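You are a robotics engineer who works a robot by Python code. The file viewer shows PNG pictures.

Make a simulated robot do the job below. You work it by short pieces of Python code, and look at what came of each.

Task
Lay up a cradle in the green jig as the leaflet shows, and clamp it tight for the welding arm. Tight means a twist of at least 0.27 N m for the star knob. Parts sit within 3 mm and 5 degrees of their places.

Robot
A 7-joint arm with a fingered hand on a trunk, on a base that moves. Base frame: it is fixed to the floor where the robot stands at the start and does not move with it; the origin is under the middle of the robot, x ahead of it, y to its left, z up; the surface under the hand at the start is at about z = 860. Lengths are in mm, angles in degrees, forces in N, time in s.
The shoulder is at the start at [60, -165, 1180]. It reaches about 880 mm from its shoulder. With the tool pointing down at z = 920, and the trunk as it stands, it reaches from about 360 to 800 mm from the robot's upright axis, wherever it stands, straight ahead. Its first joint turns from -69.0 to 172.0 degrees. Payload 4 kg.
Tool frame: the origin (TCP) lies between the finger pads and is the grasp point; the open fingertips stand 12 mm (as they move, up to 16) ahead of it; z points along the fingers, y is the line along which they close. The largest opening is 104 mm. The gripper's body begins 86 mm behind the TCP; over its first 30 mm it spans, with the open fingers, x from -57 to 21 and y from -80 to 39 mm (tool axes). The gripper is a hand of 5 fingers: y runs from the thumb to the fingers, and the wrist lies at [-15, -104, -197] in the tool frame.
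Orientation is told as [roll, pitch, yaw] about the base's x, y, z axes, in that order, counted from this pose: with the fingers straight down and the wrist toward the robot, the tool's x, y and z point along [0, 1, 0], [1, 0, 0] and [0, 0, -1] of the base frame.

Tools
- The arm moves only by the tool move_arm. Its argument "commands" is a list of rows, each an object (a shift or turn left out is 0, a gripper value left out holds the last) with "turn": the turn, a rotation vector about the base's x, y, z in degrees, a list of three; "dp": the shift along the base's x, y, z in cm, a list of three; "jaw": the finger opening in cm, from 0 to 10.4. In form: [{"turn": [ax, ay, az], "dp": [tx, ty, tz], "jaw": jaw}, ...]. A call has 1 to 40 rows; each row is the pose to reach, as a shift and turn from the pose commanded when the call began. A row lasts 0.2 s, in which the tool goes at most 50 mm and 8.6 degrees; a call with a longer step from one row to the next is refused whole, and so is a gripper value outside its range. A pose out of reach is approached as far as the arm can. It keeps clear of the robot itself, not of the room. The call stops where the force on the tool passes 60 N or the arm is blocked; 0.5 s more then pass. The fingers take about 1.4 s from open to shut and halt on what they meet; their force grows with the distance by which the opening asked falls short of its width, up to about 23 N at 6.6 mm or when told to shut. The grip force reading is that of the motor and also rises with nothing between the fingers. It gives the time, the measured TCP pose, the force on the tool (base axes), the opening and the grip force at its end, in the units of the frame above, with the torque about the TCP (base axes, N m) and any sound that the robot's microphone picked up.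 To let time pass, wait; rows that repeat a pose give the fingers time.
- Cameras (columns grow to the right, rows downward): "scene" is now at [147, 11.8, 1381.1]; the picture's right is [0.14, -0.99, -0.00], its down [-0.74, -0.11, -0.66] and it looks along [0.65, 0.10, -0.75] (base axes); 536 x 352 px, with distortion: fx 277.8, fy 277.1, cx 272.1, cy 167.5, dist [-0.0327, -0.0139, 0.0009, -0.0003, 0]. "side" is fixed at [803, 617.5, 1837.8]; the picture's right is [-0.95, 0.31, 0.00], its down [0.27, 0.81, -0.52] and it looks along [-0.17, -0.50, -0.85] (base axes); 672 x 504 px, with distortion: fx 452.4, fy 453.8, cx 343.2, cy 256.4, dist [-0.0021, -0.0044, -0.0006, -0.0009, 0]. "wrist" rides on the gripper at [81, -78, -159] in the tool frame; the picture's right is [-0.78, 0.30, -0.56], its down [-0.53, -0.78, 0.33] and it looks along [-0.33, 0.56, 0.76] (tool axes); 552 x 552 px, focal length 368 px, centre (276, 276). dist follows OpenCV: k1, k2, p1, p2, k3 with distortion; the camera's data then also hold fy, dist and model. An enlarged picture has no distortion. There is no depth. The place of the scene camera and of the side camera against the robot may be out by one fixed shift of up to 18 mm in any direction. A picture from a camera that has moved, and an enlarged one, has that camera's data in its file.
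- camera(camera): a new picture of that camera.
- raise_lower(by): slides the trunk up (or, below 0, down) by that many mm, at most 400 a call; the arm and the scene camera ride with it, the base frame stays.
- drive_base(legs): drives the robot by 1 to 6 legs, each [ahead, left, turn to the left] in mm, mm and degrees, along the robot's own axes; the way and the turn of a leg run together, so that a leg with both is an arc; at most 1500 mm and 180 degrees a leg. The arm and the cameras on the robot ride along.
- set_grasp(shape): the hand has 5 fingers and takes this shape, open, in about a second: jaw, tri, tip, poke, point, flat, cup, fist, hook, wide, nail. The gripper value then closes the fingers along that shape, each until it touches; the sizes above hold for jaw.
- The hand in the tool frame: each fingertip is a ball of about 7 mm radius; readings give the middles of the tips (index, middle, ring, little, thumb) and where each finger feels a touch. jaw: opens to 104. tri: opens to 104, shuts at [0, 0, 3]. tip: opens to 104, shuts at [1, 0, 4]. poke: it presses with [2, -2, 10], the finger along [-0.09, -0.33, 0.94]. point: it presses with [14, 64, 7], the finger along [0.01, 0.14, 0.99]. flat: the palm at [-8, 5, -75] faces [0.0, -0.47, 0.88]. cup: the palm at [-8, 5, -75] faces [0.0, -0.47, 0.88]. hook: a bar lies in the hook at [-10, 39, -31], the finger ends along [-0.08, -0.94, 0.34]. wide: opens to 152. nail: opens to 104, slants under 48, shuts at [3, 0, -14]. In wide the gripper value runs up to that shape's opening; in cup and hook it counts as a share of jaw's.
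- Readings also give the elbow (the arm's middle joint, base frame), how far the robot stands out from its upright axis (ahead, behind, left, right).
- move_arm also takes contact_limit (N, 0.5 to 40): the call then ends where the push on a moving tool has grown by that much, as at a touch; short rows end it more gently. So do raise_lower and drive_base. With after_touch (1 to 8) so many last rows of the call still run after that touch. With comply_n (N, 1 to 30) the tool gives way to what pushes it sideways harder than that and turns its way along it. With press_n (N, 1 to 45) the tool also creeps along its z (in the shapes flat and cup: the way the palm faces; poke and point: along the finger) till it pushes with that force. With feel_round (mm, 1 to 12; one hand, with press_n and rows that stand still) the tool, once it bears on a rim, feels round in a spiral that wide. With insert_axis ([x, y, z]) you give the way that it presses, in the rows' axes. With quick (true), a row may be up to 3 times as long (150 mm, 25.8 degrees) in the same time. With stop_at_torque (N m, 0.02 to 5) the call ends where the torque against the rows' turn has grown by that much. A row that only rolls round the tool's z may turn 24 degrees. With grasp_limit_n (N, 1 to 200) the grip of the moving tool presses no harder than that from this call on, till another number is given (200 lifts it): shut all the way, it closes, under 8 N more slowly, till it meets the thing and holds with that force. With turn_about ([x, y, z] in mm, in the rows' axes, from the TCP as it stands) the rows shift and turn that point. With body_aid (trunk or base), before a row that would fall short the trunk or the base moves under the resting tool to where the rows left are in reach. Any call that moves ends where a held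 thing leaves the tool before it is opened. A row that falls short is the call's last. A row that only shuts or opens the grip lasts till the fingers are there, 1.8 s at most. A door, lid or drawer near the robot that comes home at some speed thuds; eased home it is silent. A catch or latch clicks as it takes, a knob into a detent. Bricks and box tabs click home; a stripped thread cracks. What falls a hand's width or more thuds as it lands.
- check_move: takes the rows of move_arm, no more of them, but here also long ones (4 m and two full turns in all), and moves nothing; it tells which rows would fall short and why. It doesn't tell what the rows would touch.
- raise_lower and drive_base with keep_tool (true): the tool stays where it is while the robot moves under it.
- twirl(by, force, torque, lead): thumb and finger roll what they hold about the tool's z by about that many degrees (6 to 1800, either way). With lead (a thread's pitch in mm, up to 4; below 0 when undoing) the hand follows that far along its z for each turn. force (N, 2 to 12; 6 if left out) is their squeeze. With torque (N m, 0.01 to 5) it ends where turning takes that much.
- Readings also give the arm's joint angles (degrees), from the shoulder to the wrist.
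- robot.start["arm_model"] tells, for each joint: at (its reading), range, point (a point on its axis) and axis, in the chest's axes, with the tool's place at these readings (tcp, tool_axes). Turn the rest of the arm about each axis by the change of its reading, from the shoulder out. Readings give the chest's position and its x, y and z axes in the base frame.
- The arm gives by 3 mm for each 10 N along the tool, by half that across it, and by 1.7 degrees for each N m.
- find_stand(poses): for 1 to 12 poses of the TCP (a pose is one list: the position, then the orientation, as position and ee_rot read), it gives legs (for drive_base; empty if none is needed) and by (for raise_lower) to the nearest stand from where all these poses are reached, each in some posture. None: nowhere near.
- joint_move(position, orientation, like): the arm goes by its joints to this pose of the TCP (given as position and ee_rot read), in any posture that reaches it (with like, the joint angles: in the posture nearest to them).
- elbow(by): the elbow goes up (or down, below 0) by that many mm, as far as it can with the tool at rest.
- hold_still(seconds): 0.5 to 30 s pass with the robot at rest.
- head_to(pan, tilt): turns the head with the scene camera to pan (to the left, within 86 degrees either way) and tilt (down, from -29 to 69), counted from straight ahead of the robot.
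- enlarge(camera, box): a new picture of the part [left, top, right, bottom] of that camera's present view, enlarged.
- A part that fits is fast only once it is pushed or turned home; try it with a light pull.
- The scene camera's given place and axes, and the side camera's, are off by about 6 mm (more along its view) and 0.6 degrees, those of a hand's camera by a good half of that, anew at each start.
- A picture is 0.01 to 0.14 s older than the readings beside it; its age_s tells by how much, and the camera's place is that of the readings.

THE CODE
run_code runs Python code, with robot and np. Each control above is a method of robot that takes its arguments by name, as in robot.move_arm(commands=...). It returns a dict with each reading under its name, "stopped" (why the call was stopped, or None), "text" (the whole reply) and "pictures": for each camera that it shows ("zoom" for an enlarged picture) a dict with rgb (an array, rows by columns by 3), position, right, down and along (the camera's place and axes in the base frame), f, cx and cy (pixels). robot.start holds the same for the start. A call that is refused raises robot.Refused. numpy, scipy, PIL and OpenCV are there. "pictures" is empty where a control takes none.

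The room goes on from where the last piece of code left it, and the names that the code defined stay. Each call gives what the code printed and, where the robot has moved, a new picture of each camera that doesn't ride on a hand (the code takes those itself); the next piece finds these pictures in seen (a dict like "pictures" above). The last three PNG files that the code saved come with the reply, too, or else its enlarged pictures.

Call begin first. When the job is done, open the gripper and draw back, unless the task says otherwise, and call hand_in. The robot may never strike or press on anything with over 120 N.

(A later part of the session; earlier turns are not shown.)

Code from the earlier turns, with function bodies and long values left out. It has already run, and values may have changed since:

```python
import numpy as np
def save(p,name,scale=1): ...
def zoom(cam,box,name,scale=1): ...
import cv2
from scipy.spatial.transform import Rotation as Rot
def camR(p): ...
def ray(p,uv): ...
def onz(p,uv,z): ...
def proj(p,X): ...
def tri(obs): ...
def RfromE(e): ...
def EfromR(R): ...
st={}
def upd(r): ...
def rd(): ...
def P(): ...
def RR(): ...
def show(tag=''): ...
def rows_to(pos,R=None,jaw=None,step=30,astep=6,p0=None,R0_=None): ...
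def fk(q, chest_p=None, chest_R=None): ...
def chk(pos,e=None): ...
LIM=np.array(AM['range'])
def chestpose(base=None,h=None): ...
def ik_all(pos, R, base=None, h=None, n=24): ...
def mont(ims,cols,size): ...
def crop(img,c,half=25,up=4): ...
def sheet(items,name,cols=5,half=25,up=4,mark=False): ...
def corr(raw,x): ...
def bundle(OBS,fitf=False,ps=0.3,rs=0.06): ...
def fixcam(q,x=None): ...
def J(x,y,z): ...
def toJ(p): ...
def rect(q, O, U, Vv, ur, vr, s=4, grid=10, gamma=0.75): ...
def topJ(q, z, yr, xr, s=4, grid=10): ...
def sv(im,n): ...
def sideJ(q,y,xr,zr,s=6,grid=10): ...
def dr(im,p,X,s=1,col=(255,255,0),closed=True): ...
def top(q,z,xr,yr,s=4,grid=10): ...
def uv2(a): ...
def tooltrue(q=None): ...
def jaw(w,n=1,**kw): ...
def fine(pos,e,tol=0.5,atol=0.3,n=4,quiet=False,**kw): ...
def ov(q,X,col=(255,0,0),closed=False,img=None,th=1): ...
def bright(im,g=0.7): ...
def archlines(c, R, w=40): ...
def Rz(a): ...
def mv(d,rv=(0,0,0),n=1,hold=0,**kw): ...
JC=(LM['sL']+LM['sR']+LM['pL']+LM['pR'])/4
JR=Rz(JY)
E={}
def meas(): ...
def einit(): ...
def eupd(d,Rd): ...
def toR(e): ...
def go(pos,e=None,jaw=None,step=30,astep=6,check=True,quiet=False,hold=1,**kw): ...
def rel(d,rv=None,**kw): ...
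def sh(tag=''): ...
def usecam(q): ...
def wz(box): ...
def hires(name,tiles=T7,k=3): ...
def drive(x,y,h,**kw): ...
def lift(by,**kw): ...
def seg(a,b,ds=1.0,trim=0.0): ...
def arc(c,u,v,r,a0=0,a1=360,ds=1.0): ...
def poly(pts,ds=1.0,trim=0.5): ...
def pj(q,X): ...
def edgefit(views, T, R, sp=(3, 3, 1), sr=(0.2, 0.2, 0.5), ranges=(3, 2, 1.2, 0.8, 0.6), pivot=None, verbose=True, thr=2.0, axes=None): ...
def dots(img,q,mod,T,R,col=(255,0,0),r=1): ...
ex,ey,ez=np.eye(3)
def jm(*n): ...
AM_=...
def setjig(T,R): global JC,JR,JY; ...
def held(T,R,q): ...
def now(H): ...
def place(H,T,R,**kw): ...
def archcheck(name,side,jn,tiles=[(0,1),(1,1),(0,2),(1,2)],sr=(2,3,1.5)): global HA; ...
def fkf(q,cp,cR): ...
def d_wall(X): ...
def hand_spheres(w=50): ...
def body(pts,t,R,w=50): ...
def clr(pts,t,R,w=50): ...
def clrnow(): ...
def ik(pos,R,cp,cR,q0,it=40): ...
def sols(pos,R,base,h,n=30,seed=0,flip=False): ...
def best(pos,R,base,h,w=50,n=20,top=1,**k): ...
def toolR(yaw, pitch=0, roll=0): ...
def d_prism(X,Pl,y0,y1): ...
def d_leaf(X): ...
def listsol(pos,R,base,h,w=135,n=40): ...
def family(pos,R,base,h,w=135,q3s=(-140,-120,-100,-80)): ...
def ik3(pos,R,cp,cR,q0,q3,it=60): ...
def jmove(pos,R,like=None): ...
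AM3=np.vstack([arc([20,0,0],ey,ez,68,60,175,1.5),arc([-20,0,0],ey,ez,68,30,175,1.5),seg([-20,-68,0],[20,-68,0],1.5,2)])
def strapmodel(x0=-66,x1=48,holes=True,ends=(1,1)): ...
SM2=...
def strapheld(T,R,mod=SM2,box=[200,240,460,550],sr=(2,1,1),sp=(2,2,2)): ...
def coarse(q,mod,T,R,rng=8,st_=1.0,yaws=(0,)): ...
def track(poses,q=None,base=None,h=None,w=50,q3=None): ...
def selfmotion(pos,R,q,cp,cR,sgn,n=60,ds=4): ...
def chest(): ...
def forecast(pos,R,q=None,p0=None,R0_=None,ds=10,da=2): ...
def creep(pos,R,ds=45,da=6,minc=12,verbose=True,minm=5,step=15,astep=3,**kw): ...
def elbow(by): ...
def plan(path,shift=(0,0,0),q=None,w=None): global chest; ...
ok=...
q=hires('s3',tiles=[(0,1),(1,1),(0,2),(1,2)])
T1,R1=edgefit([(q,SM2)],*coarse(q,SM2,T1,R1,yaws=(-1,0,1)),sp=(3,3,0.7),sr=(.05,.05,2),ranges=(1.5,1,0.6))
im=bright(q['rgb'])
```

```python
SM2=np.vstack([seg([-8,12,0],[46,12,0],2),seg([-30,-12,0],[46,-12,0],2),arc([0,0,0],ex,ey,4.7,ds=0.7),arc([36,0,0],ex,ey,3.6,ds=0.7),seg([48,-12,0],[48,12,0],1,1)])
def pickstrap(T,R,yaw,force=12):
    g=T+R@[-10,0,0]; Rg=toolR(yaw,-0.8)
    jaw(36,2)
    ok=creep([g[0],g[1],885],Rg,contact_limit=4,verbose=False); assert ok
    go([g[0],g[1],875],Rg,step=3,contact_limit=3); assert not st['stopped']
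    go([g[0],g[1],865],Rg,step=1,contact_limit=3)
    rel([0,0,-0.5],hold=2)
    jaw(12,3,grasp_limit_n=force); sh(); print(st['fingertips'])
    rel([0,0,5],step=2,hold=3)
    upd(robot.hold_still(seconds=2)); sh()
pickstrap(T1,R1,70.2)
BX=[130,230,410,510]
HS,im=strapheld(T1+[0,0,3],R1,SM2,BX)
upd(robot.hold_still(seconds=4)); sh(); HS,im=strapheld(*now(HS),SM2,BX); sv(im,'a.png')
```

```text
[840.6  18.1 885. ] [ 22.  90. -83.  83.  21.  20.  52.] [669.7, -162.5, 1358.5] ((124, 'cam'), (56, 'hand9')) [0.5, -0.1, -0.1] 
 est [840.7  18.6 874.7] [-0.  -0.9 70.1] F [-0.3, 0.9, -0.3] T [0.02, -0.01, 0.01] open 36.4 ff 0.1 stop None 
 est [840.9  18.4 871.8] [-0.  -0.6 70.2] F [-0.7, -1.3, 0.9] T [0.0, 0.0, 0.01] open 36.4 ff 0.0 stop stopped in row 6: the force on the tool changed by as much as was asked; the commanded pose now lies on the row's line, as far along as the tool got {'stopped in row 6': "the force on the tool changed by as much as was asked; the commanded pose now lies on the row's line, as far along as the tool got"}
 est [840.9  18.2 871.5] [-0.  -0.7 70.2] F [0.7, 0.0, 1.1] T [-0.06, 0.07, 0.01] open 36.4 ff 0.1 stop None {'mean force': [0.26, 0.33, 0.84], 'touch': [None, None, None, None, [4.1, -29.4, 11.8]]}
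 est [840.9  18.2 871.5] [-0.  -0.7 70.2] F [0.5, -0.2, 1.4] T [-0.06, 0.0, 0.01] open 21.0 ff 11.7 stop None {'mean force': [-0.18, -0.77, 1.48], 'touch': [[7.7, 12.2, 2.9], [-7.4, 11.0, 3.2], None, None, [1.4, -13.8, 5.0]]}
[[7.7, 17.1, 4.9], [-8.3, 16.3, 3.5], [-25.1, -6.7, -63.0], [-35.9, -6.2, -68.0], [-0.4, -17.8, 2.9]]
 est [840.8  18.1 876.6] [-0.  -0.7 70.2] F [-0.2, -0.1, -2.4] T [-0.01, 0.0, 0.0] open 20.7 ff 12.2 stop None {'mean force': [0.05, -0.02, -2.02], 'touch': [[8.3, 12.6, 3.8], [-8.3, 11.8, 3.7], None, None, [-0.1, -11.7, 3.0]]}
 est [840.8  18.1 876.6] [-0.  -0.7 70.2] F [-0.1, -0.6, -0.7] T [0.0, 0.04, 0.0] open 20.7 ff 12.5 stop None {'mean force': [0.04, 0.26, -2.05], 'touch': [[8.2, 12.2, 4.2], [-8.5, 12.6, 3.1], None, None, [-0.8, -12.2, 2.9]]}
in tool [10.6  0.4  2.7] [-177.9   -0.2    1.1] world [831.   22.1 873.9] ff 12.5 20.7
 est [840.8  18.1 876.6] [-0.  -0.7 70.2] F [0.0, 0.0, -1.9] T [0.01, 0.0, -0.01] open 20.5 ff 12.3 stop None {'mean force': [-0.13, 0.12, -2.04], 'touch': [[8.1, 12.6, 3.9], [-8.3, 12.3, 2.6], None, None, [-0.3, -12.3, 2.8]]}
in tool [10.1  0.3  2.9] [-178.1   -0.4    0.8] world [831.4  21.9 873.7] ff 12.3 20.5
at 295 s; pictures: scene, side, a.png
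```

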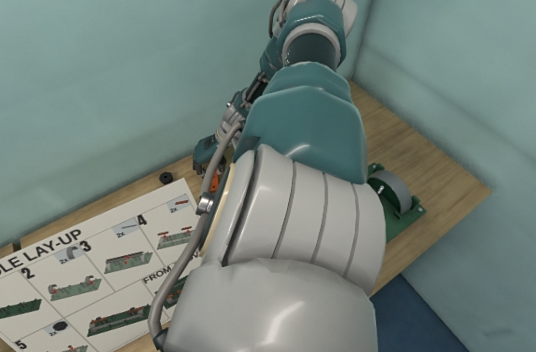

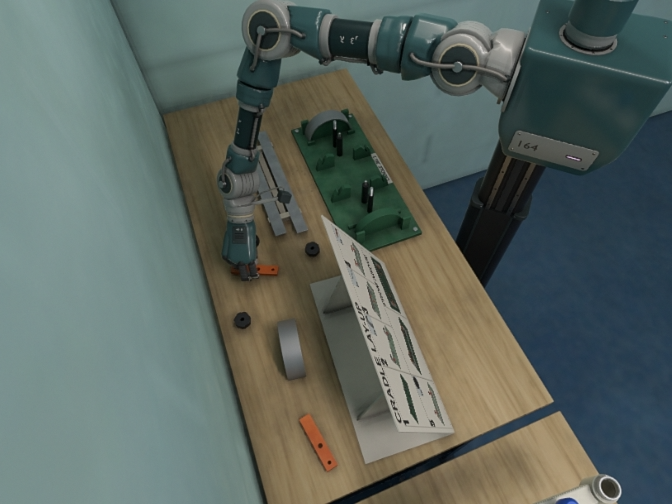

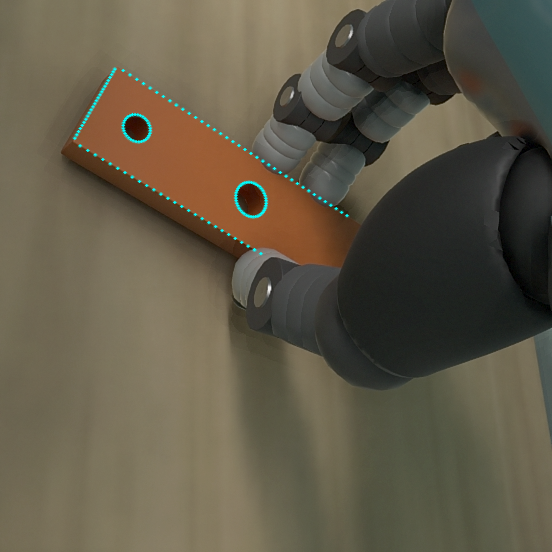

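```python
plan([([858,-125,877],toolR(80,-0.8))])
ok=creep([858,-125,877],toolR(80,-0.8),ds=36,step=9,contact_limit=4); sh()
if ok:
    go([858,-125,868],None,step=1,contact_limit=2.5)
    jaw(36,2); rel([0,0,50],step=10)
    q=hires('s4',tiles=[(0,1),(1,1),(0,2),(1,2)])
    T1,R1=edgefit([(q,SM2)],*coarse(q,SM2,np.array([848,-123,868.8]),Rz(170),yaws=(-1,0,1)),sp=(3,3,0.7),sr=(.05,.05,2),ranges=(1.5,1,0.6)); print(T1,Rot.from_matrix(R1).as_euler('xyz',degrees=True))
    im=bright(q['rgb']); dots(im,q,SM2,T1,R1,(0,255,255)); sv(cv2.resize(im,(828,828),interpolation=cv2.INTER_AREA),'a.png')
```

```text
[ 858 -125  877] [ 14.  85. -89.  54.  23.  52.  44.] (52, 4) clr 47 elbow z 1328
[844.2 -10.8 877. ] [ 20.  90. -84.  78.  22.  26.  50.] [668.5, -163.8, 1352.1] ((156, 'cam'), (55, 'hand9')) [0.4, -1.2, -2.3] 
[847.4 -38.8 876.8] [ 18.  90. -85.  74.  23.  33.  47.] [671.4, -161.7, 1353.8] ((187, 'cam'), (53, 'hand9')) [0.7, -0.4, -1.8] 
[850.7 -67.4 876.7] [ 16.  89. -86.  68.  23.  39.  46.] [670.3, -161.8, 1353.0] ((219, 'cam'), (52, 'hand9')) [-0.3, 0.0, -1.2] 
[854.1 -96.5 876.4] [ 14.  88. -87.  62.  23.  46.  45.] [669.9, -163.3, 1342.1] ((245, 'upper'), (50, 'hand9')) [0.4, 0.7, -2.7] 
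[ 857.6 -124.8  877.3] [ 13.  86. -88.  55.  23.  52.  44.] [666.9, -162.3, 1334.8] ((241, 'upper'), (48, 'hand9')) [0.0, 0.4, -2.1] 
 est [ 857.6 -124.8  877.3] [ 0.1 -0.8 80. ] F [0.0, 0.4, -2.1] T [-0.03, -0.04, 0.02] open 20.5 ff 11.8 stop None {'touch': [[7.3, 12.0, 3.5], [-8.7, 11.6, 2.7], None, None, [0.7, -11.7, 2.6]]}
 est [ 858.7 -125.4  872.5] [ 0.2 -0.7 79.8] F [0.7, 0.2, -2.2] T [0.02, -0.03, 0.01] open 20.5 ff 11.3 stop stopped in row 8: the force on the tool changed by as much as was asked; the commanded pose now lies on the row's line, as far along as the tool got {'touch': [[7.9, 12.3, 5.5], [-8.6, 12.7, 3.5], None, None, [-1.2, -11.8, 2.8]], 'stopped in row 8': "the force on the tool changed by as much as was asked; the commanded pose now lies on the row's line, as far along as the tool got"}
 est [ 858.1 -125.4  922.8] [ 0.2 -0.7 79.9] F [0.6, -0.4, 0.5] T [0.0, -0.02, 0.02] open 35.5 ff 0.1 stop None 
fit dx [-0.23, 0.27, 0.23, 0.01, 0.0, 0.11] n 163 / 163 med|e| 0.059 sd [0.08, 0.14, 0.33, 0.05, 0.05, 0.1]
[ 849.2 -122.3  869. ] [  0.    0.  169.1]
at 309 s; pictures: scene, side, a.png
```

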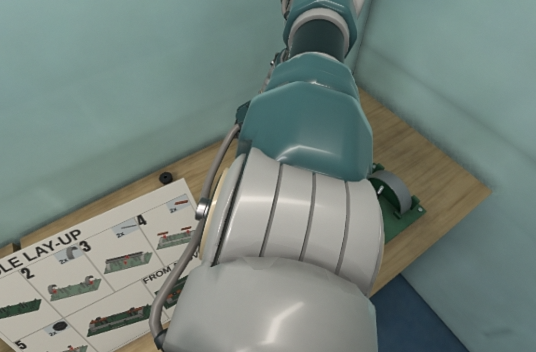

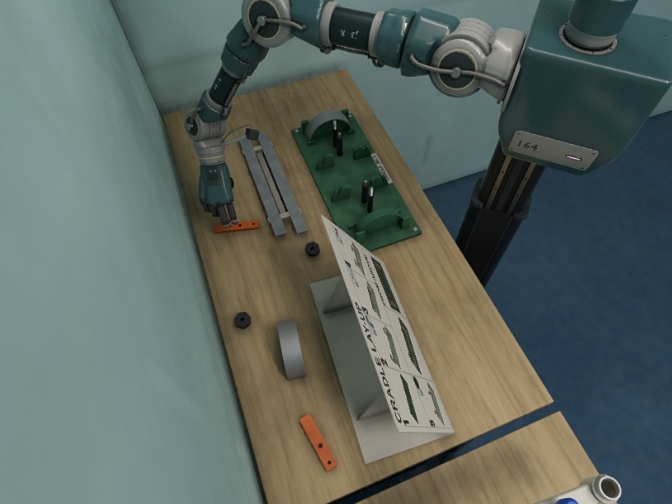

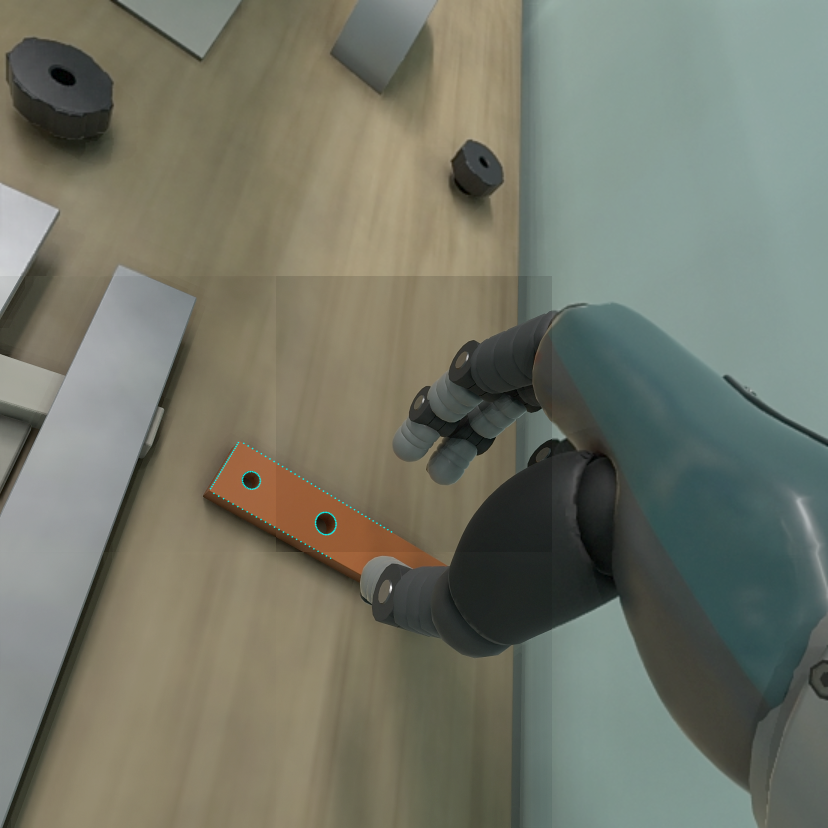

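```python
q_=plan([([840,-20,960],toolR(85)),([815,150,965],toolR(86,0,7)),([805,240,955],toolR(85,0,7)),([804,240,875],toolR(85,0,7)),([803,150,875],toolR(92,0,5)),([815,-5,875],toolR(108,0,0)),([815,-5,975],toolR(100,0,0)),([815,-5,975],toolR(60)),([815,-5,975],toolR(18)),([815,-5,928],toolR(18)),([780,-60,1050],toolR(50))])
```

```text
[840 -20 960] [ 14. 100. -74.  84.   3.  36.  60.] (47, 2) clr 49 elbow z 1380
   [815 150 965] [ 11.  87. -47.  92. -50.  33. 117.] (47, 2) clr 36 elbow z 1343
   [805 240 955] [ 24.  74. -49.  91. -77.  37. 142.] (30, 7) clr 17 elbow z 1279
   [804 240 875] [ 20.  65. -50.  80. -75.  34. 132.] (31, 7) clr 18 elbow z 1230
   [803 150 875] [  5.  73. -41.  81. -56.  36. 107.] (42, 7) clr 46 elbow z 1233
   [815  -5 875] [-20.  82. -29.  70. -27.  49.  60.] (46, 1) clr 49 elbow z 1268
   [815  -5 975] [-22. 107. -46.  87.  15.  43.  43.] (36, 1) clr 50 elbow z 1325
   [815  -5 975] [  4. 109. -71. 103.  57.  17.  30.] (38, 2) clr 66 elbow z 1451
   [815  -5 975] [ -4. 110. -63. 116. 164.  29. -38.] (0, 5) clr 24 elbow z 1449
   [815  -5 928] [ -6. 102. -62. 110. 163.  31. -40.] (0, 5) clr 22 elbow z 1422
   [ 780  -60 1050] [ 12. 124. -85. 114.  68.  22.  27.] (5, 5) clr 31 elbow z 1432
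at 309 s; pictures: none, as the robot has not moved
```

```python
q_=plan([([840,-20,960],toolR(85)),([815,150,965],toolR(86,0,7)),([805,240,955],toolR(85,0,7)),([804,240,875],toolR(85,0,7)),([803,150,875],toolR(92,0,5)),([800,70,875],toolR(115,0,0)),([800,0,875],toolR(140,0,0)),([800,0,975],toolR(140,0,0)),([800,0,975],toolR(50)),([800,0,928],toolR(50))])
ok=creep([835,0,965],toolR(85),contact_limit=5,verbose=False)
upd(robot.set_grasp(shape='wide')); jaw(150,2,grasp_limit_n=14)
ok=creep([815,150,965],toolR(86,0,7),contact_limit=5,verbose=False) and creep([806,240,950],toolR(85,0,8),contact_limit=5,verbose=False)
q=hires('c2',tiles=[(0,1),(1,1),(0,2),(1,2)])
Tb,Rb=edgefit([(q,AM3)],*coarse(q,AM3,np.array([804,242,859.]),Rz(-5),yaws=(-2,0,2)),sp=(2,2,0.7),sr=(.05,.05,1),thr=1,ranges=(1.5,1,0.6)); print(Tb,Rot.from_matrix(Rb).as_euler('xyz',degrees=True))
im=bright(q['rgb']); dots(im,q,AM3,Tb,Rb); sv(cv2.resize(im,(828,828),interpolation=cv2.INTER_AREA),'a.png')
```

```text
[840 -20 960] [ 14. 100. -74.  84.   3.  36.  60.] (47, 2) clr 49 elbow z 1380
   [815 150 965] [ 11.  87. -47.  92. -50.  33. 117.] (47, 2) clr 36 elbow z 1343
   [805 240 955] [ 24.  74. -49.  91. -77.  37. 142.] (30, 7) clr 17 elbow z 1279
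   [804 240 875] [ 20.  65. -50.  80. -75.  34. 132.] (31, 7) clr 18 elbow z 1230
   [803 150 875] [  5.  73. -41.  81. -56.  36. 107.] (42, 7) clr 46 elbow z 1233
   [800  70 875] [ -5.  77. -35.  76. -46.  49.  72.] (61, 1) clr 48 elbow z 1266
   [800   0 875] [ -2.  76. -36.  66. -52.  70.  50.] (45, 6) clr 18 elbow z 1278
   [800   0 975] [-10.  96. -37.  80. -34.  65.  48.] (46, 6) clr 18 elbow z 1287
   [800   0 975] [  53.  110. -106.  110.   57.   -1.   27.] (34, 4) clr 20 elbow z 1395
   [800   0 928] [  79.  107. -131.  104.   51.   -2.   27.] (16, 3) clr 80 elbow z 1376
[835.3   0.8 965.2] [ 13. 101. -71.  88.   2.  33.  62.] [657.3, -171.8, 1423.8] ((155, 'cam'), (65, 'hand9')) [0.2, 0.0, -0.8] 
[814.8 149.9 965.2] [  9.  88. -45.  92. -49.  33. 116.] [677.0, -153.4, 1348.7] ((34, 'cam'), (58, 'wrist')) [-0.5, 0.2, -0.6] 
[806.  239.8 949.9] [ 22.  74. -48.  90. -75.  38. 141.] [687.2, -117.9, 1280.3] ((18, 'cam'), (60, 'wrist')) [-0.6, -0.2, -0.1] 
fit dx [-0.21, -0.7, 0.12, -0.0, -0.02, 0.26] n 230 / 230 med|e| 0.033 sd [0.09, 0.05, 0.2, 0.05, 0.05, 0.05]
[804.7 243.3 859.1] [-0.  -0.  -4.7]
at 330 s; pictures: scene, side, a.png
```

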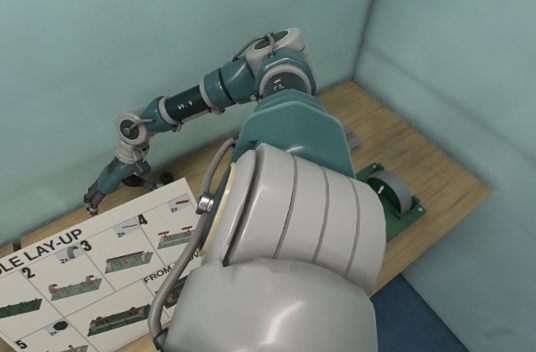

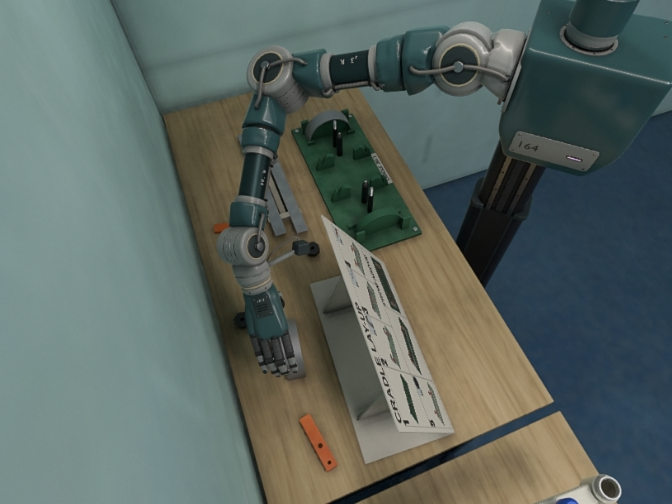

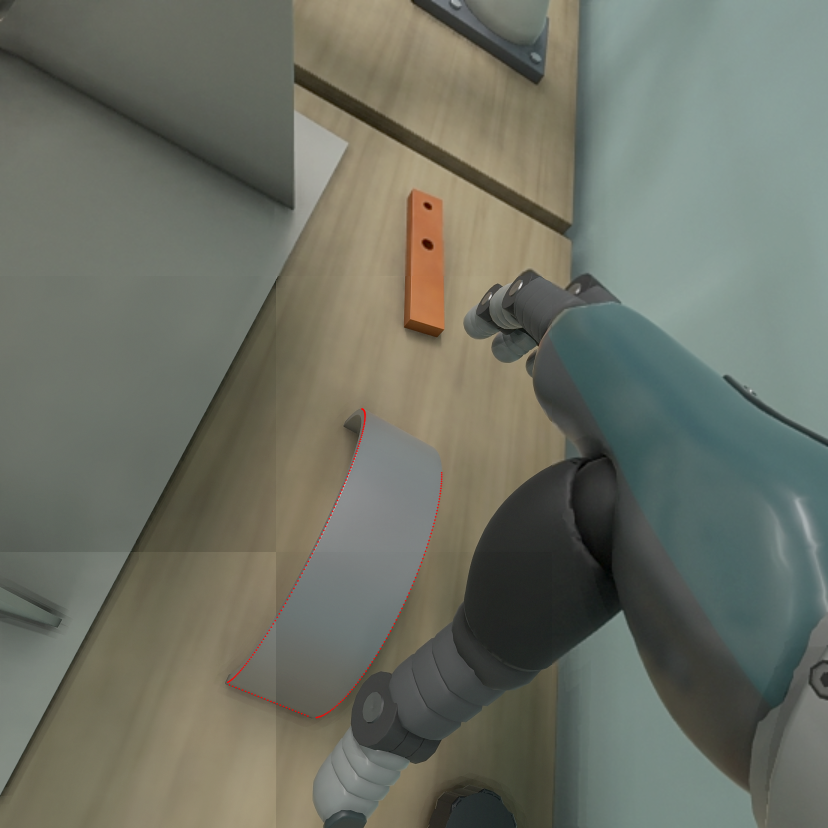

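```python
ok=creep([805,241.5,875.5],toolR(85.3,0,7),ds=25,contact_limit=4,verbose=False); assert ok
jaw(120,3,grasp_limit_n=7); sh(); einit()
ok=creep([803,150,875.5],toolR(92,0,5),ds=23,step=8,contact_limit=8,verbose=False); sh()
z=wz([0,100,452,552]); a=bright(z['rgb'])
if ok: ok=creep([800,70,875.5],toolR(113,0,0),ds=23,step=8,da=5,astep=2,contact_limit=8,verbose=False); sh()
z=wz([0,100,452,552]); sv(np.hstack([a,bright(z['rgb'])]),'a.png')
```

```text
[804.8 241.7 875.4] [ 20.  65. -49.  80. -75.  35. 132.] [678.6, -92.9, 1232.8] ((41, 'cam'), (64, 'wrist')) [-0.2, -0.4, 0.5] 
 est [804.8 241.7 875.4] [ 7.   0.1 85.3] F [0.1, -0.1, 1.9] T [0.12, 0.0, 0.02] open 128.1 ff 6.4 stop stopped in row 3: the held thing left the tool; the commanded pose is now the measured one {'mean force': [0.01, 0.25, 1.24], 'touch': [[6.2, 66.5, -2.7], [-11.3, 67.5, -3.0], None, None, [-0.1, -64.0, -2.8]], 'stopped in row 3': 'the held thing left the tool; the commanded pose is now the measured one'}
[803.2 150.  875.9] [  4.  74. -41.  82. -55.  35. 106.] [666.4, -142.7, 1268.6] ((58, 'cam'), (64, 'wrist')) [-0.1, 1.7, 4.1] 
 est [803.2 150.  875.9] [ 5.  -0.1 92.1] F [-0.1, 1.7, 4.1] T [0.09, -0.02, 0.02] open 125.5 ff 7.6 stop None {'touch': [[5.9, 66.9, -2.5], [-11.1, 68.0, -2.2], None, None, [0.6, -62.7, -1.9]]}
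[799.9  70.1 875.5] [ -7.  78. -34.  77. -44.  47.  73.] [663.4, -154.7, 1290.5] ((49, 'hand1'), (53, 'wrist')) [-0.2, 2.7, 5.9] 
 est [799.9  70.1 875.5] [  0.  -0. 113.] F [-0.2, 2.7, 5.9] T [0.09, 0.08, -0.09] open 125.6 ff 6.8 stop None {'touch': [[6.1, 67.0, -3.6], [-10.3, 68.7, -1.5], None, None, [0.8, -63.0, -1.5]]}
at 347 s; pictures: scene, side, a.png
```

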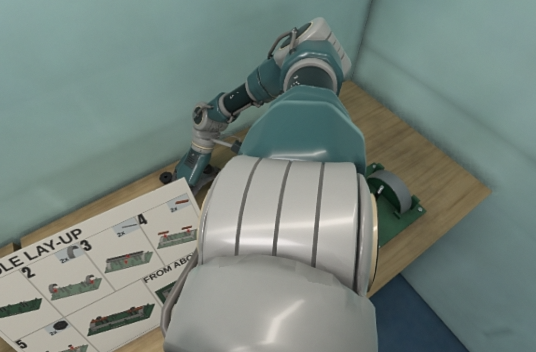

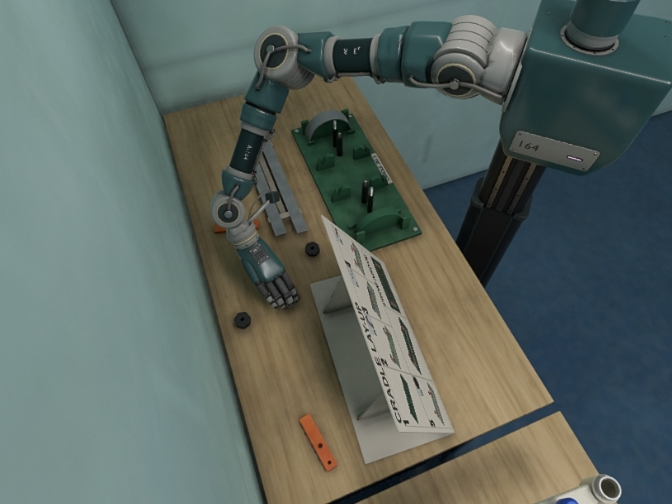

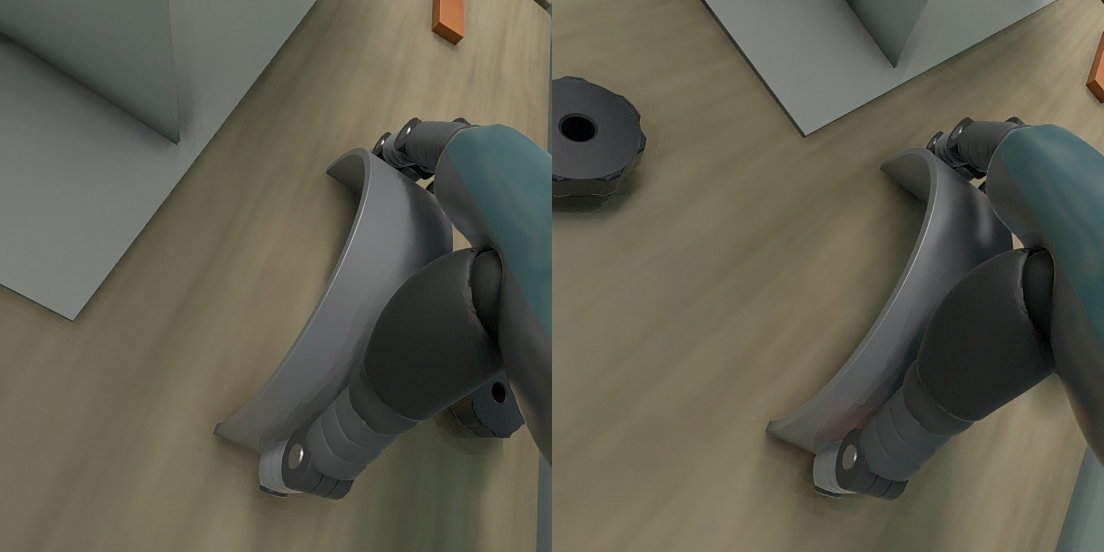

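```python
rel([0,0,1.0])
ok=creep([794,8,876.5],toolR(145,0,-2),ds=23,step=8,da=5,astep=2,contact_limit=8,verbose=False); sh()
rel([0,0,1.5]); jaw(148,2,grasp_limit_n=14); sh()
ok=creep([793,8,965],E['R'].copy(),ds=30,contact_limit=4,verbose=False)
q=hires('c3',tiles=[(0,1),(1,1),(0,2),(1,2)])
Tb,Rb=edgefit([(q,AM3)],*coarse(q,AM3,np.array([792.5,9,859.]),Rz(55),yaws=(-2,0,2)),sp=(2,2,0.7),sr=(.05,.05,1),thr=1,ranges=(1.5,1,0.6)); print(Tb,Rot.from_matrix(Rb).as_euler('xyz',degrees=True))
im=bright(q['rgb']); dots(im,q,AM3,Tb,Rb); sv(cv2.resize(im,(828,828),interpolation=cv2.INTER_AREA),'a.png')
upd(robot.set_grasp(shape='tri')); jaw(62,2)
for sh_ in [(0,0,0),(-80,0,0),(-80,-60,0)]:
    print(sh_); plan([([793,8,965],toolR(100)),([793,8,960],toolR(55)),([793,8,928],toolR(55)),([780,-20,1060],toolR(60))],sh_)
```

```text
est [799.9  70.1 876.2] [  0.   -0.  113.1] F [-0.9, 3.1, 6.4] T [0.07, 0.05, -0.06] open 125.7 ff 7.1 stop None {'touch': [[5.8, 66.5, -4.5], [-11.0, 68.4, -2.0], None, None, [-0.3, -63.0, -1.8]]}
[794.    7.8 876.1] [ -3.  77. -36.  68. -52.  69.  46.] [662.7, -154.5, 1281.4] ((110, 'hand5'), (25, 'wrist')) [0.3, 1.4, 5.0] 
 est [794.    7.8 876.1] [ -1.9  -0.  145. ] F [0.3, 1.4, 5.0] T [-0.02, 0.01, -0.1] open 126.4 ff 7.2 stop None {'touch': [[5.9, 66.8, -4.0], [-11.4, 66.9, -1.9], None, None, [0.1, -63.8, -1.8]]}
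 est [793.9   7.6 877. ] [ -1.9   0.  145.1] F [0.5, 1.6, 3.4] T [0.0, 0.04, -0.06] open 126.4 ff 7.4 stop None {'touch': [[6.7, 66.9, -4.2], [-11.0, 66.8, -1.6], None, None, [0.0, -64.6, -2.2]]}
 est [793.9   7.6 877. ] [ -1.9   0.  145.1] F [0.8, -0.1, -0.6] T [-0.02, -0.01, 0.01] open 147.8 ff 0.0 stop None {'mean force': [-0.28, 0.54, 1.11]}
[793.2   8.  964.2] [ -9.  94. -37.  82. -37.  65.  46.] [677.6, -157.4, 1381.4] ((83, 'hand2'), (27, 'wrist')) [0.0, 0.7, -0.7] 
fit dx [0.28, 0.35, -0.2, 0.0, 0.02, 0.4] n 213 / 230 med|e| 0.117 sd [0.17, 0.07, 0.33, 0.05, 0.05, 0.08]
[793.4   7.4 858.8] [ 0.   0.  53.4]
(0, 0, 0)
   [793   8 965] [ -5. 104. -57.  92.   4.  37.  50.] (43, 2) clr 28 elbow z 1386
   [793   8 960] [  44.  106. -102.  107.   63.    4.   19.] (37, 4) clr 82 elbow z 1426
   [793   8 928] [  60.  103. -118.  103.   69.    4.   11.] (29, 3) clr 82 elbow z 1395
   [ 780  -20 1060] [ 14. 124. -79. 115.  47.  19.  41.] (23, 2) clr 85 elbow z 1406
(-80, 0, 0)
   [793   8 965] [ -9.  93. -39.  71. -18.  51.  68.] (51, 6) clr 51 elbow z 1375
   [793   8 960] [  4. 101. -63.  91.  30.  13.  61.] (46, 2) clr 82 elbow z 1380
   [793   8 928] [  5.  96. -64.  88.  30.  12.  59.] (47, 2) clr 82 elbow z 1394
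   [ 780  -20 1060] [  4. 118. -67.  99.  31.  25.  63.] (29, 2) clr 85 elbow z 1403
(-80, -60, 0)
   [793   8 965] [ -4.  87. -32.  75. -37.  49.  84.] (51, 6) clr 84 elbow z 1343
   [793   8 960] [ -8.  99. -45.  95.  -4.   4.  96.] (48, 2) clr 82 elbow z 1348
   [793   8 928] [-20.  93. -32.  91. -11.   4.  99.] (46, 1) clr 82 elbow z 1377
   [ 780  -20 1060] [  9. 115. -60. 103.   5.  15.  89.] (32, 2) clr 85 elbow z 1387
at 364 s; pictures: scene, side, a.png
```

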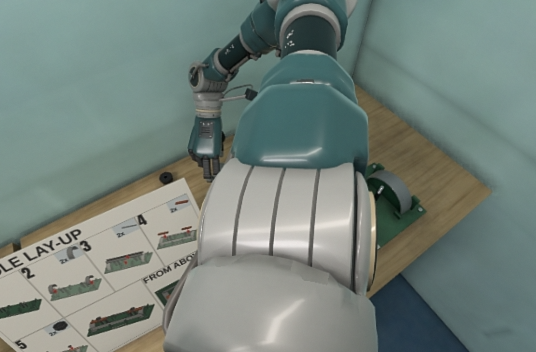

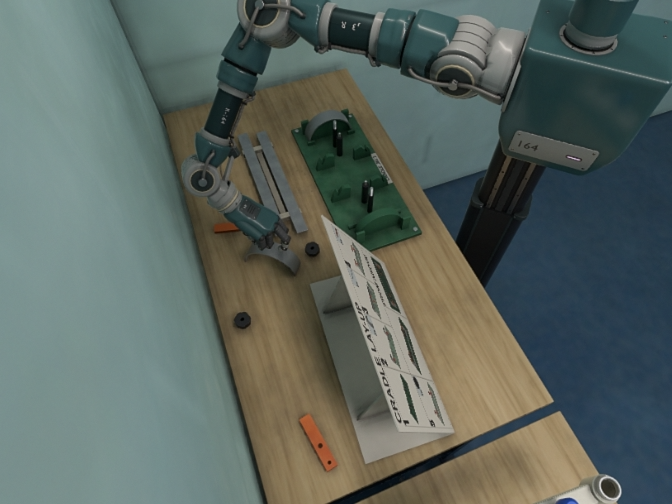

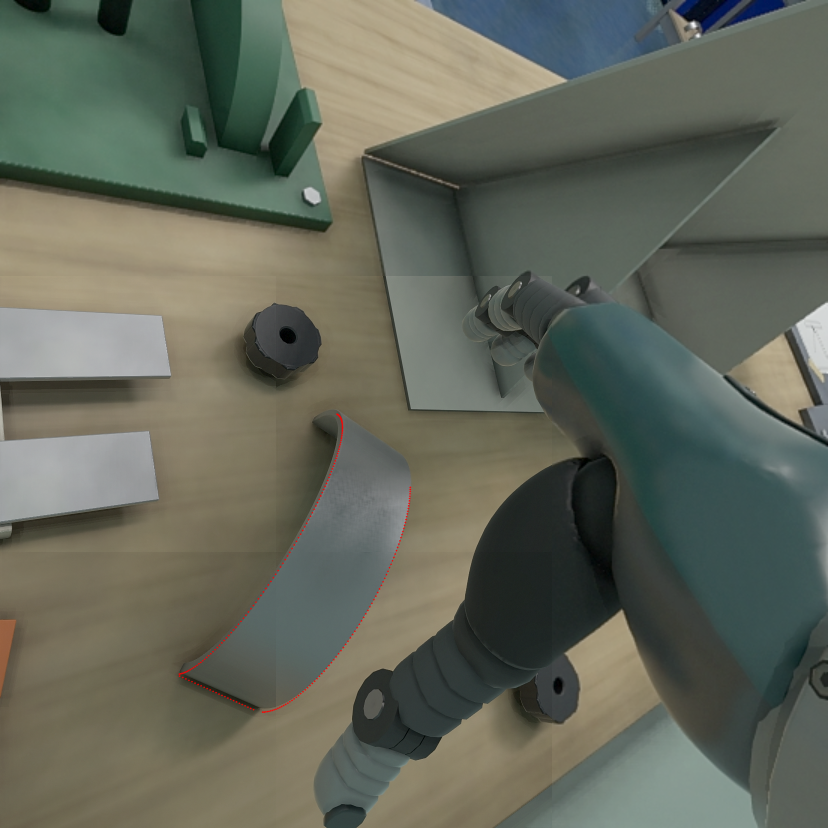

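```python
ok=creep([815,-60,990],toolR(100),contact_limit=5,verbose=False); assert ok
drive(135,130,50); print(clrnow())
plan([([793,8,980],toolR(90)),([793,8,960],toolR(53.4)),([793,8,928],toolR(53.4))])
ok=creep([793,8,980],toolR(90),contact_limit=5,verbose=False) and creep([793,8,955],toolR(53.4),contact_limit=5,verbose=False)
q=hires('c4',tiles=[(0,1),(1,1),(0,2),(1,2)])
Tb,Rb=edgefit([(q,AM_)],*coarse(q,AM_,Tb,Rb,yaws=(-1,0,1)),sp=(2,2,0.7),sr=(.05,.05,1),thr=1,ranges=(1.5,1,0.6)); print(Tb,Rot.from_matrix(Rb).as_euler('xyz',degrees=True))
im=bright(q['rgb']); dots(im,q,AM_,Tb,Rb); sv(im[600:1500,100:1150],'a.png')
```

```text
[814.9 -60.1 990. ] [ -4. 107. -66.  84.  12.  49.  42.] [666.5, -156.9, 1458.3] ((159, 'hand2'), (70, 'wrist')) [-0.4, -0.7, 0.6] 
drive est [713.6 -36.3 988.8] [ -0.1   0.  100.3] F [-0.9, -1.2, 0.3] T [0.02, -0.04, 0.0] open 61.7 ff 0.0 stop None 
base [138.9, 133.2, 49.8]
((79, 'hand2'), (169, 'wrist'))
   [793   8 980] [-10.  97. -43.  70.  -6.  48.  67.] (41, 2) clr 81 elbow z 1395
   [793   8 960] [ -0. 101. -60.  86.  28.  17.  65.] (46, 2) clr 79 elbow z 1398
   [793   8 928] [ -1.  96. -60.  82.  26.  17.  64.] (47, 2) clr 79 elbow z 1389
[793.1   7.9 980.1] [ -9.  98. -45.  71.  -4.  47.  66.] [576.0, -132.0, 1400.7] ((119, 'hand3'), (106, 'wrist')) [0.2, 0.2, -0.7] 
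[792.7   8.3 955.2] [  2. 100. -63.  86.  31.  17.  61.] [566.1, -140.9, 1424.4] ((81, 'cam'), (107, 'hand9')) [0.6, -0.1, 0.4] 
fit dx [0.39, 0.67, -1.0, -0.0, 0.01, 0.29] n 161 / 161 med|e| 0.085 sd [0.23, 0.17, 0.43, 0.05, 0.05, 0.16]
[793.1   7.1 857.8] [ 0.   0.  54.7]
at 385 s; pictures: scene, side, a.png
```

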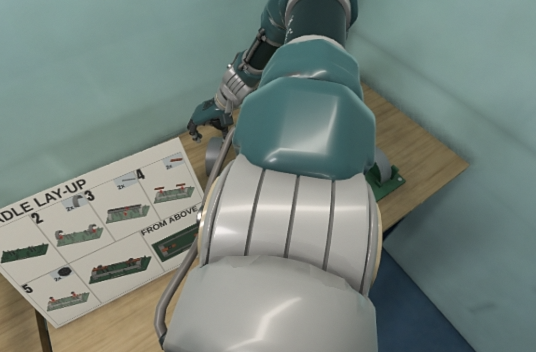

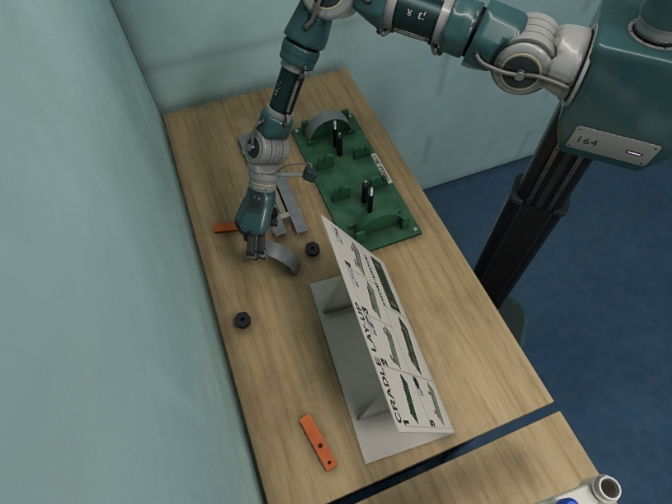

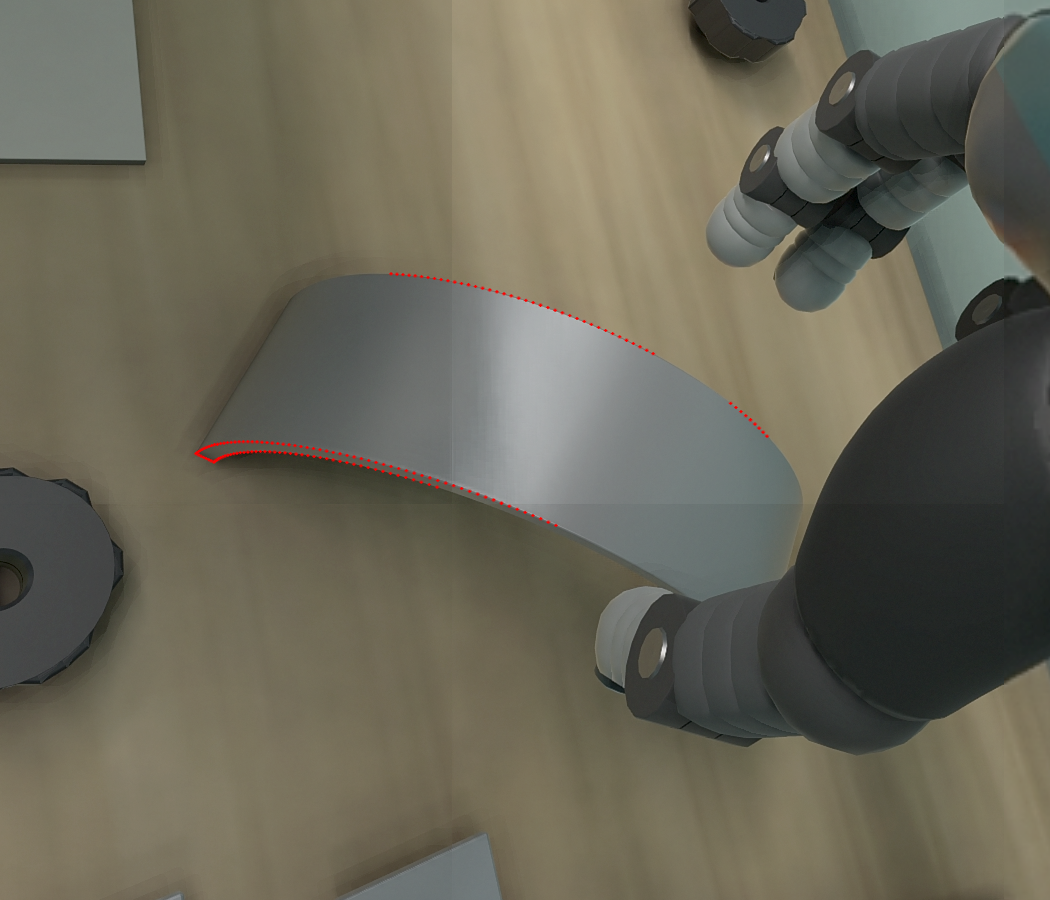

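```python
Rg=toolR(54.3)
go([793.2,7.2,940],Rg,step=8,contact_limit=4); go([793.2,7.2,927.3],Rg,step=5,contact_limit=4)
jaw(46,1); jaw(30,3,grasp_limit_n=14); sh()
HA=(E['R'].T@(np.array([793.2,7.2,858.5])-E['p']),E['R'].T@Rz(54.3))
rel([0,0,8],step=4,hold=3); upd(robot.hold_still(seconds=2)); sh()
q=hires('c5',tiles=[(0,1),(1,1)])
Ta,Ra=edgefit([(q,AM_)],*now(HA),sp=(0.5,2,1),sr=(1,2,1.5),pivot=[0,0,66],thr=1); HA=held(Ta,Ra,q); print(HA[0])
im=bright(q['rgb']); dots(im,q,AM_,Ta,Ra); sv(im[600:1500,100:1150],'a.png')
```

```text
est [793.2   7.4 940.2] [ 0.  -0.  54.2] F [0.3, 0.4, -0.3] T [0.0, -0.01, 0.03] open 61.7 ff 0.1 stop None 
 est [793.2   7.4 927.1] [ 0.1 -0.  54.4] F [0.2, 0.7, 0.2] T [0.04, 0.03, -0.01] open 61.7 ff 0.0 stop None 
 est [793.2   7.4 927.1] [ 0.1 -0.  54.4] F [-1.1, -0.3, 0.9] T [0.0, 0.03, 0.02] open 35.8 ff 14.3 stop None {'mean force': [-0.16, -0.28, -0.11], 'touch': [[8.1, 19.6, 3.5], [-8.7, 19.9, 3.2], None, None, [0.2, -20.1, 1.7]]}
 est [793.4   7.5 935. ] [ 0.  -0.1 54.4] F [0.4, 0.0, -3.3] T [0.01, -0.02, -0.02] open 35.7 ff 13.9 stop None {'mean force': [-0.14, -0.22, -2.41], 'touch': [[8.4, 20.1, 3.5], [-7.5, 19.5, 2.6], None, None, [-0.5, -20.6, 2.8]]}
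 est [793.4   7.5 935. ] [ 0.  -0.1 54.4] F [0.1, -0.8, -2.3] T [-0.02, 0.01, 0.01] open 35.7 ff 14.1 stop None {'mean force': [-0.17, -0.05, -2.67], 'touch': [[8.6, 20.8, 4.3], [-8.2, 20.6, 2.4], None, None, [-0.1, -20.3, 2.7]]}
fit dx [0.63, -0.27, -0.13, -0.36, 0.57, -0.16] n 161 / 161 med|e| 0.087 sd [0.31, 0.64, 0.55, 0.64, 0.24, 0.26]
[-0.9 -0.2 68.7]
at 393 s; pictures: scene, side, a.png
```

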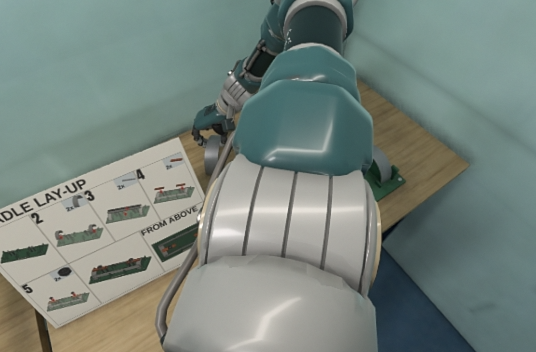

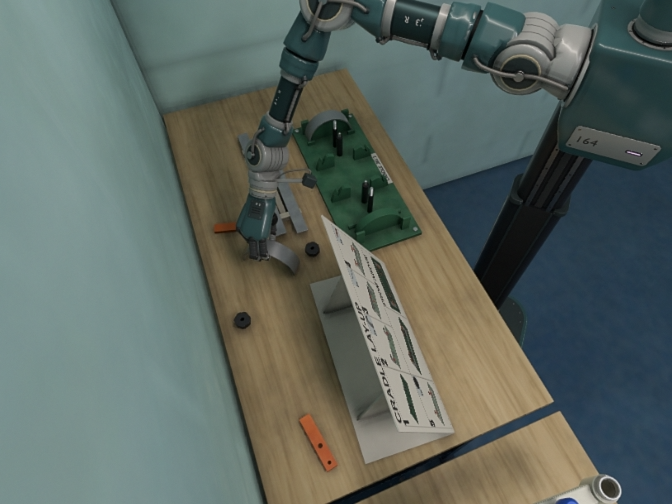

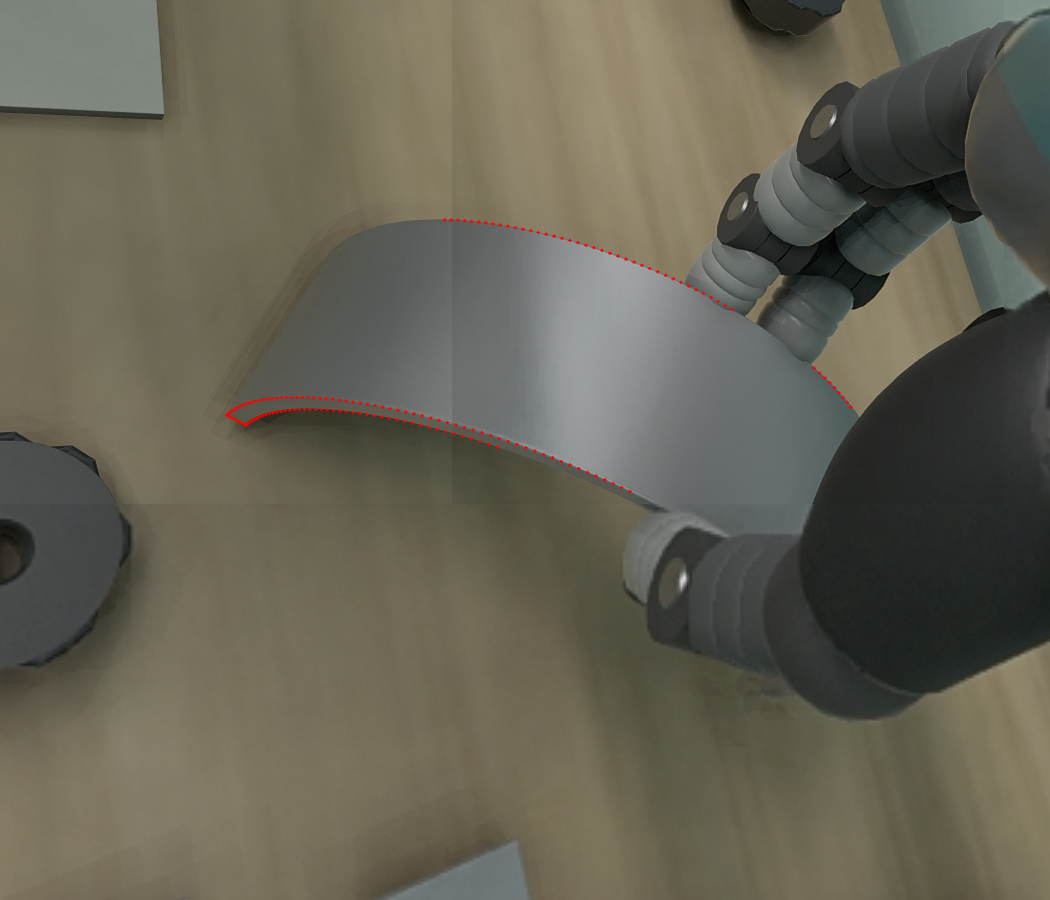

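```python
ok=creep([795,-5,1000],toolR(60),step=10,contact_limit=6,verbose=False) and creep([800,-20,1052],toolR(93.4),step=10,contact_limit=6,verbose=False); assert ok
drive(139-292,133,50); print(clrnow())
plan([(J(0,185,1000),toolR(93.4)),(J(0,185,941),toolR(93.4))])
place(HA,J(0,185,960),JR@Rz(90),step=8)
q=hires('l0',tiles=[(0,1),(1,1),(0,2),(1,2)]); mod=jm('bNL','sL','PL','fiL')
Tj,Rj=edgefit([(q,mod)],*coarse(q,mod,JC,JR,rng=6),pivot=[0,150,920],thr=1,sr=(.1,.1,.5),ranges=(2,1.2,0.8,0.6)); print(Tj-JC); setjig(Tj,Rj)
archcheck('l0',1,['bNL','sL','PL','fiL'],sr=(1,1.5,1))
```

```text
[795.3  -4.9 999.7] [ -1. 107. -62.  86.  26.  26.  65.] [560.3, -134.4, 1459.7] ((112, 'cam'), (104, 'hand9')) [-0.8, 0.4, -3.0] 
[ 800.1  -20.  1052.3] [ -8. 108. -51.  71.   5.  57.  60.] [569.9, -119.0, 1461.5] ((111, 'hand2'), (94, 'wrist')) [0.4, 0.2, -2.9] 
drive est [ 501.9  -18.2 1052.8] [-0.2 -0.  93.4] F [0.0, -0.8, -1.7] T [0.02, 0.05, -0.03] open 33.8 ff 13.3 stop None {'touch': [[9.2, 19.0, 3.7], [-8.5, 19.0, 3.7], None, None, [0.5, -21.7, 2.6]]}
base [-158.9, 137.7, 49.8]
((126, 'hand9'), (391, 'wrist'))
   [ 508.   -3. 1002.] [-14.  98. -39.  65.  -6.  55.  65.] (41, 2) clr 92 elbow z 1403
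   [508.  -3. 943.] [-11.  85. -30.  58. -24.  56.  71.] (51, 1) clr 71 elbow z 1329
 est [ 507.9   -4.6 1030.7] [ 0.4 -0.9 93.4] F [-0.6, -0.1, -2.6] T [-0.02, -0.02, -0.01] open 33.6 ff 12.2 stop None {'touch': [[8.8, 18.9, 3.9], [-9.1, 18.4, 3.5], None, None, [-0.2, -21.5, 3.0]]}
fit dx [0.04, 0.59, -0.95, -0.15, 0.04, 0.2] n 218 / 230 med|e| 0.085 sd [0.07, 0.05, 0.19, 0.07, 0.06, 0.04]
[-1.  -1.8 -0.6]
fit dx [-0.01, 0.01, -0.06, -0.1, -0.01, -0.01] n 222 / 230 med|e| 0.089 sd [0.07, 0.05, 0.19, 0.07, 0.06, 0.04]
fit dx [0.03, 0.2, -1.07, 0.31, -0.19, 0.87] n 161 / 161 med|e| 0.054 sd [0.3, 0.64, 0.52, 0.65, 0.25, 0.25]
arch in jig [  0.8 183.7 959.8] [ 0.3 -0.4 90.7]
at 406 s; pictures: scene, side, a.png
```

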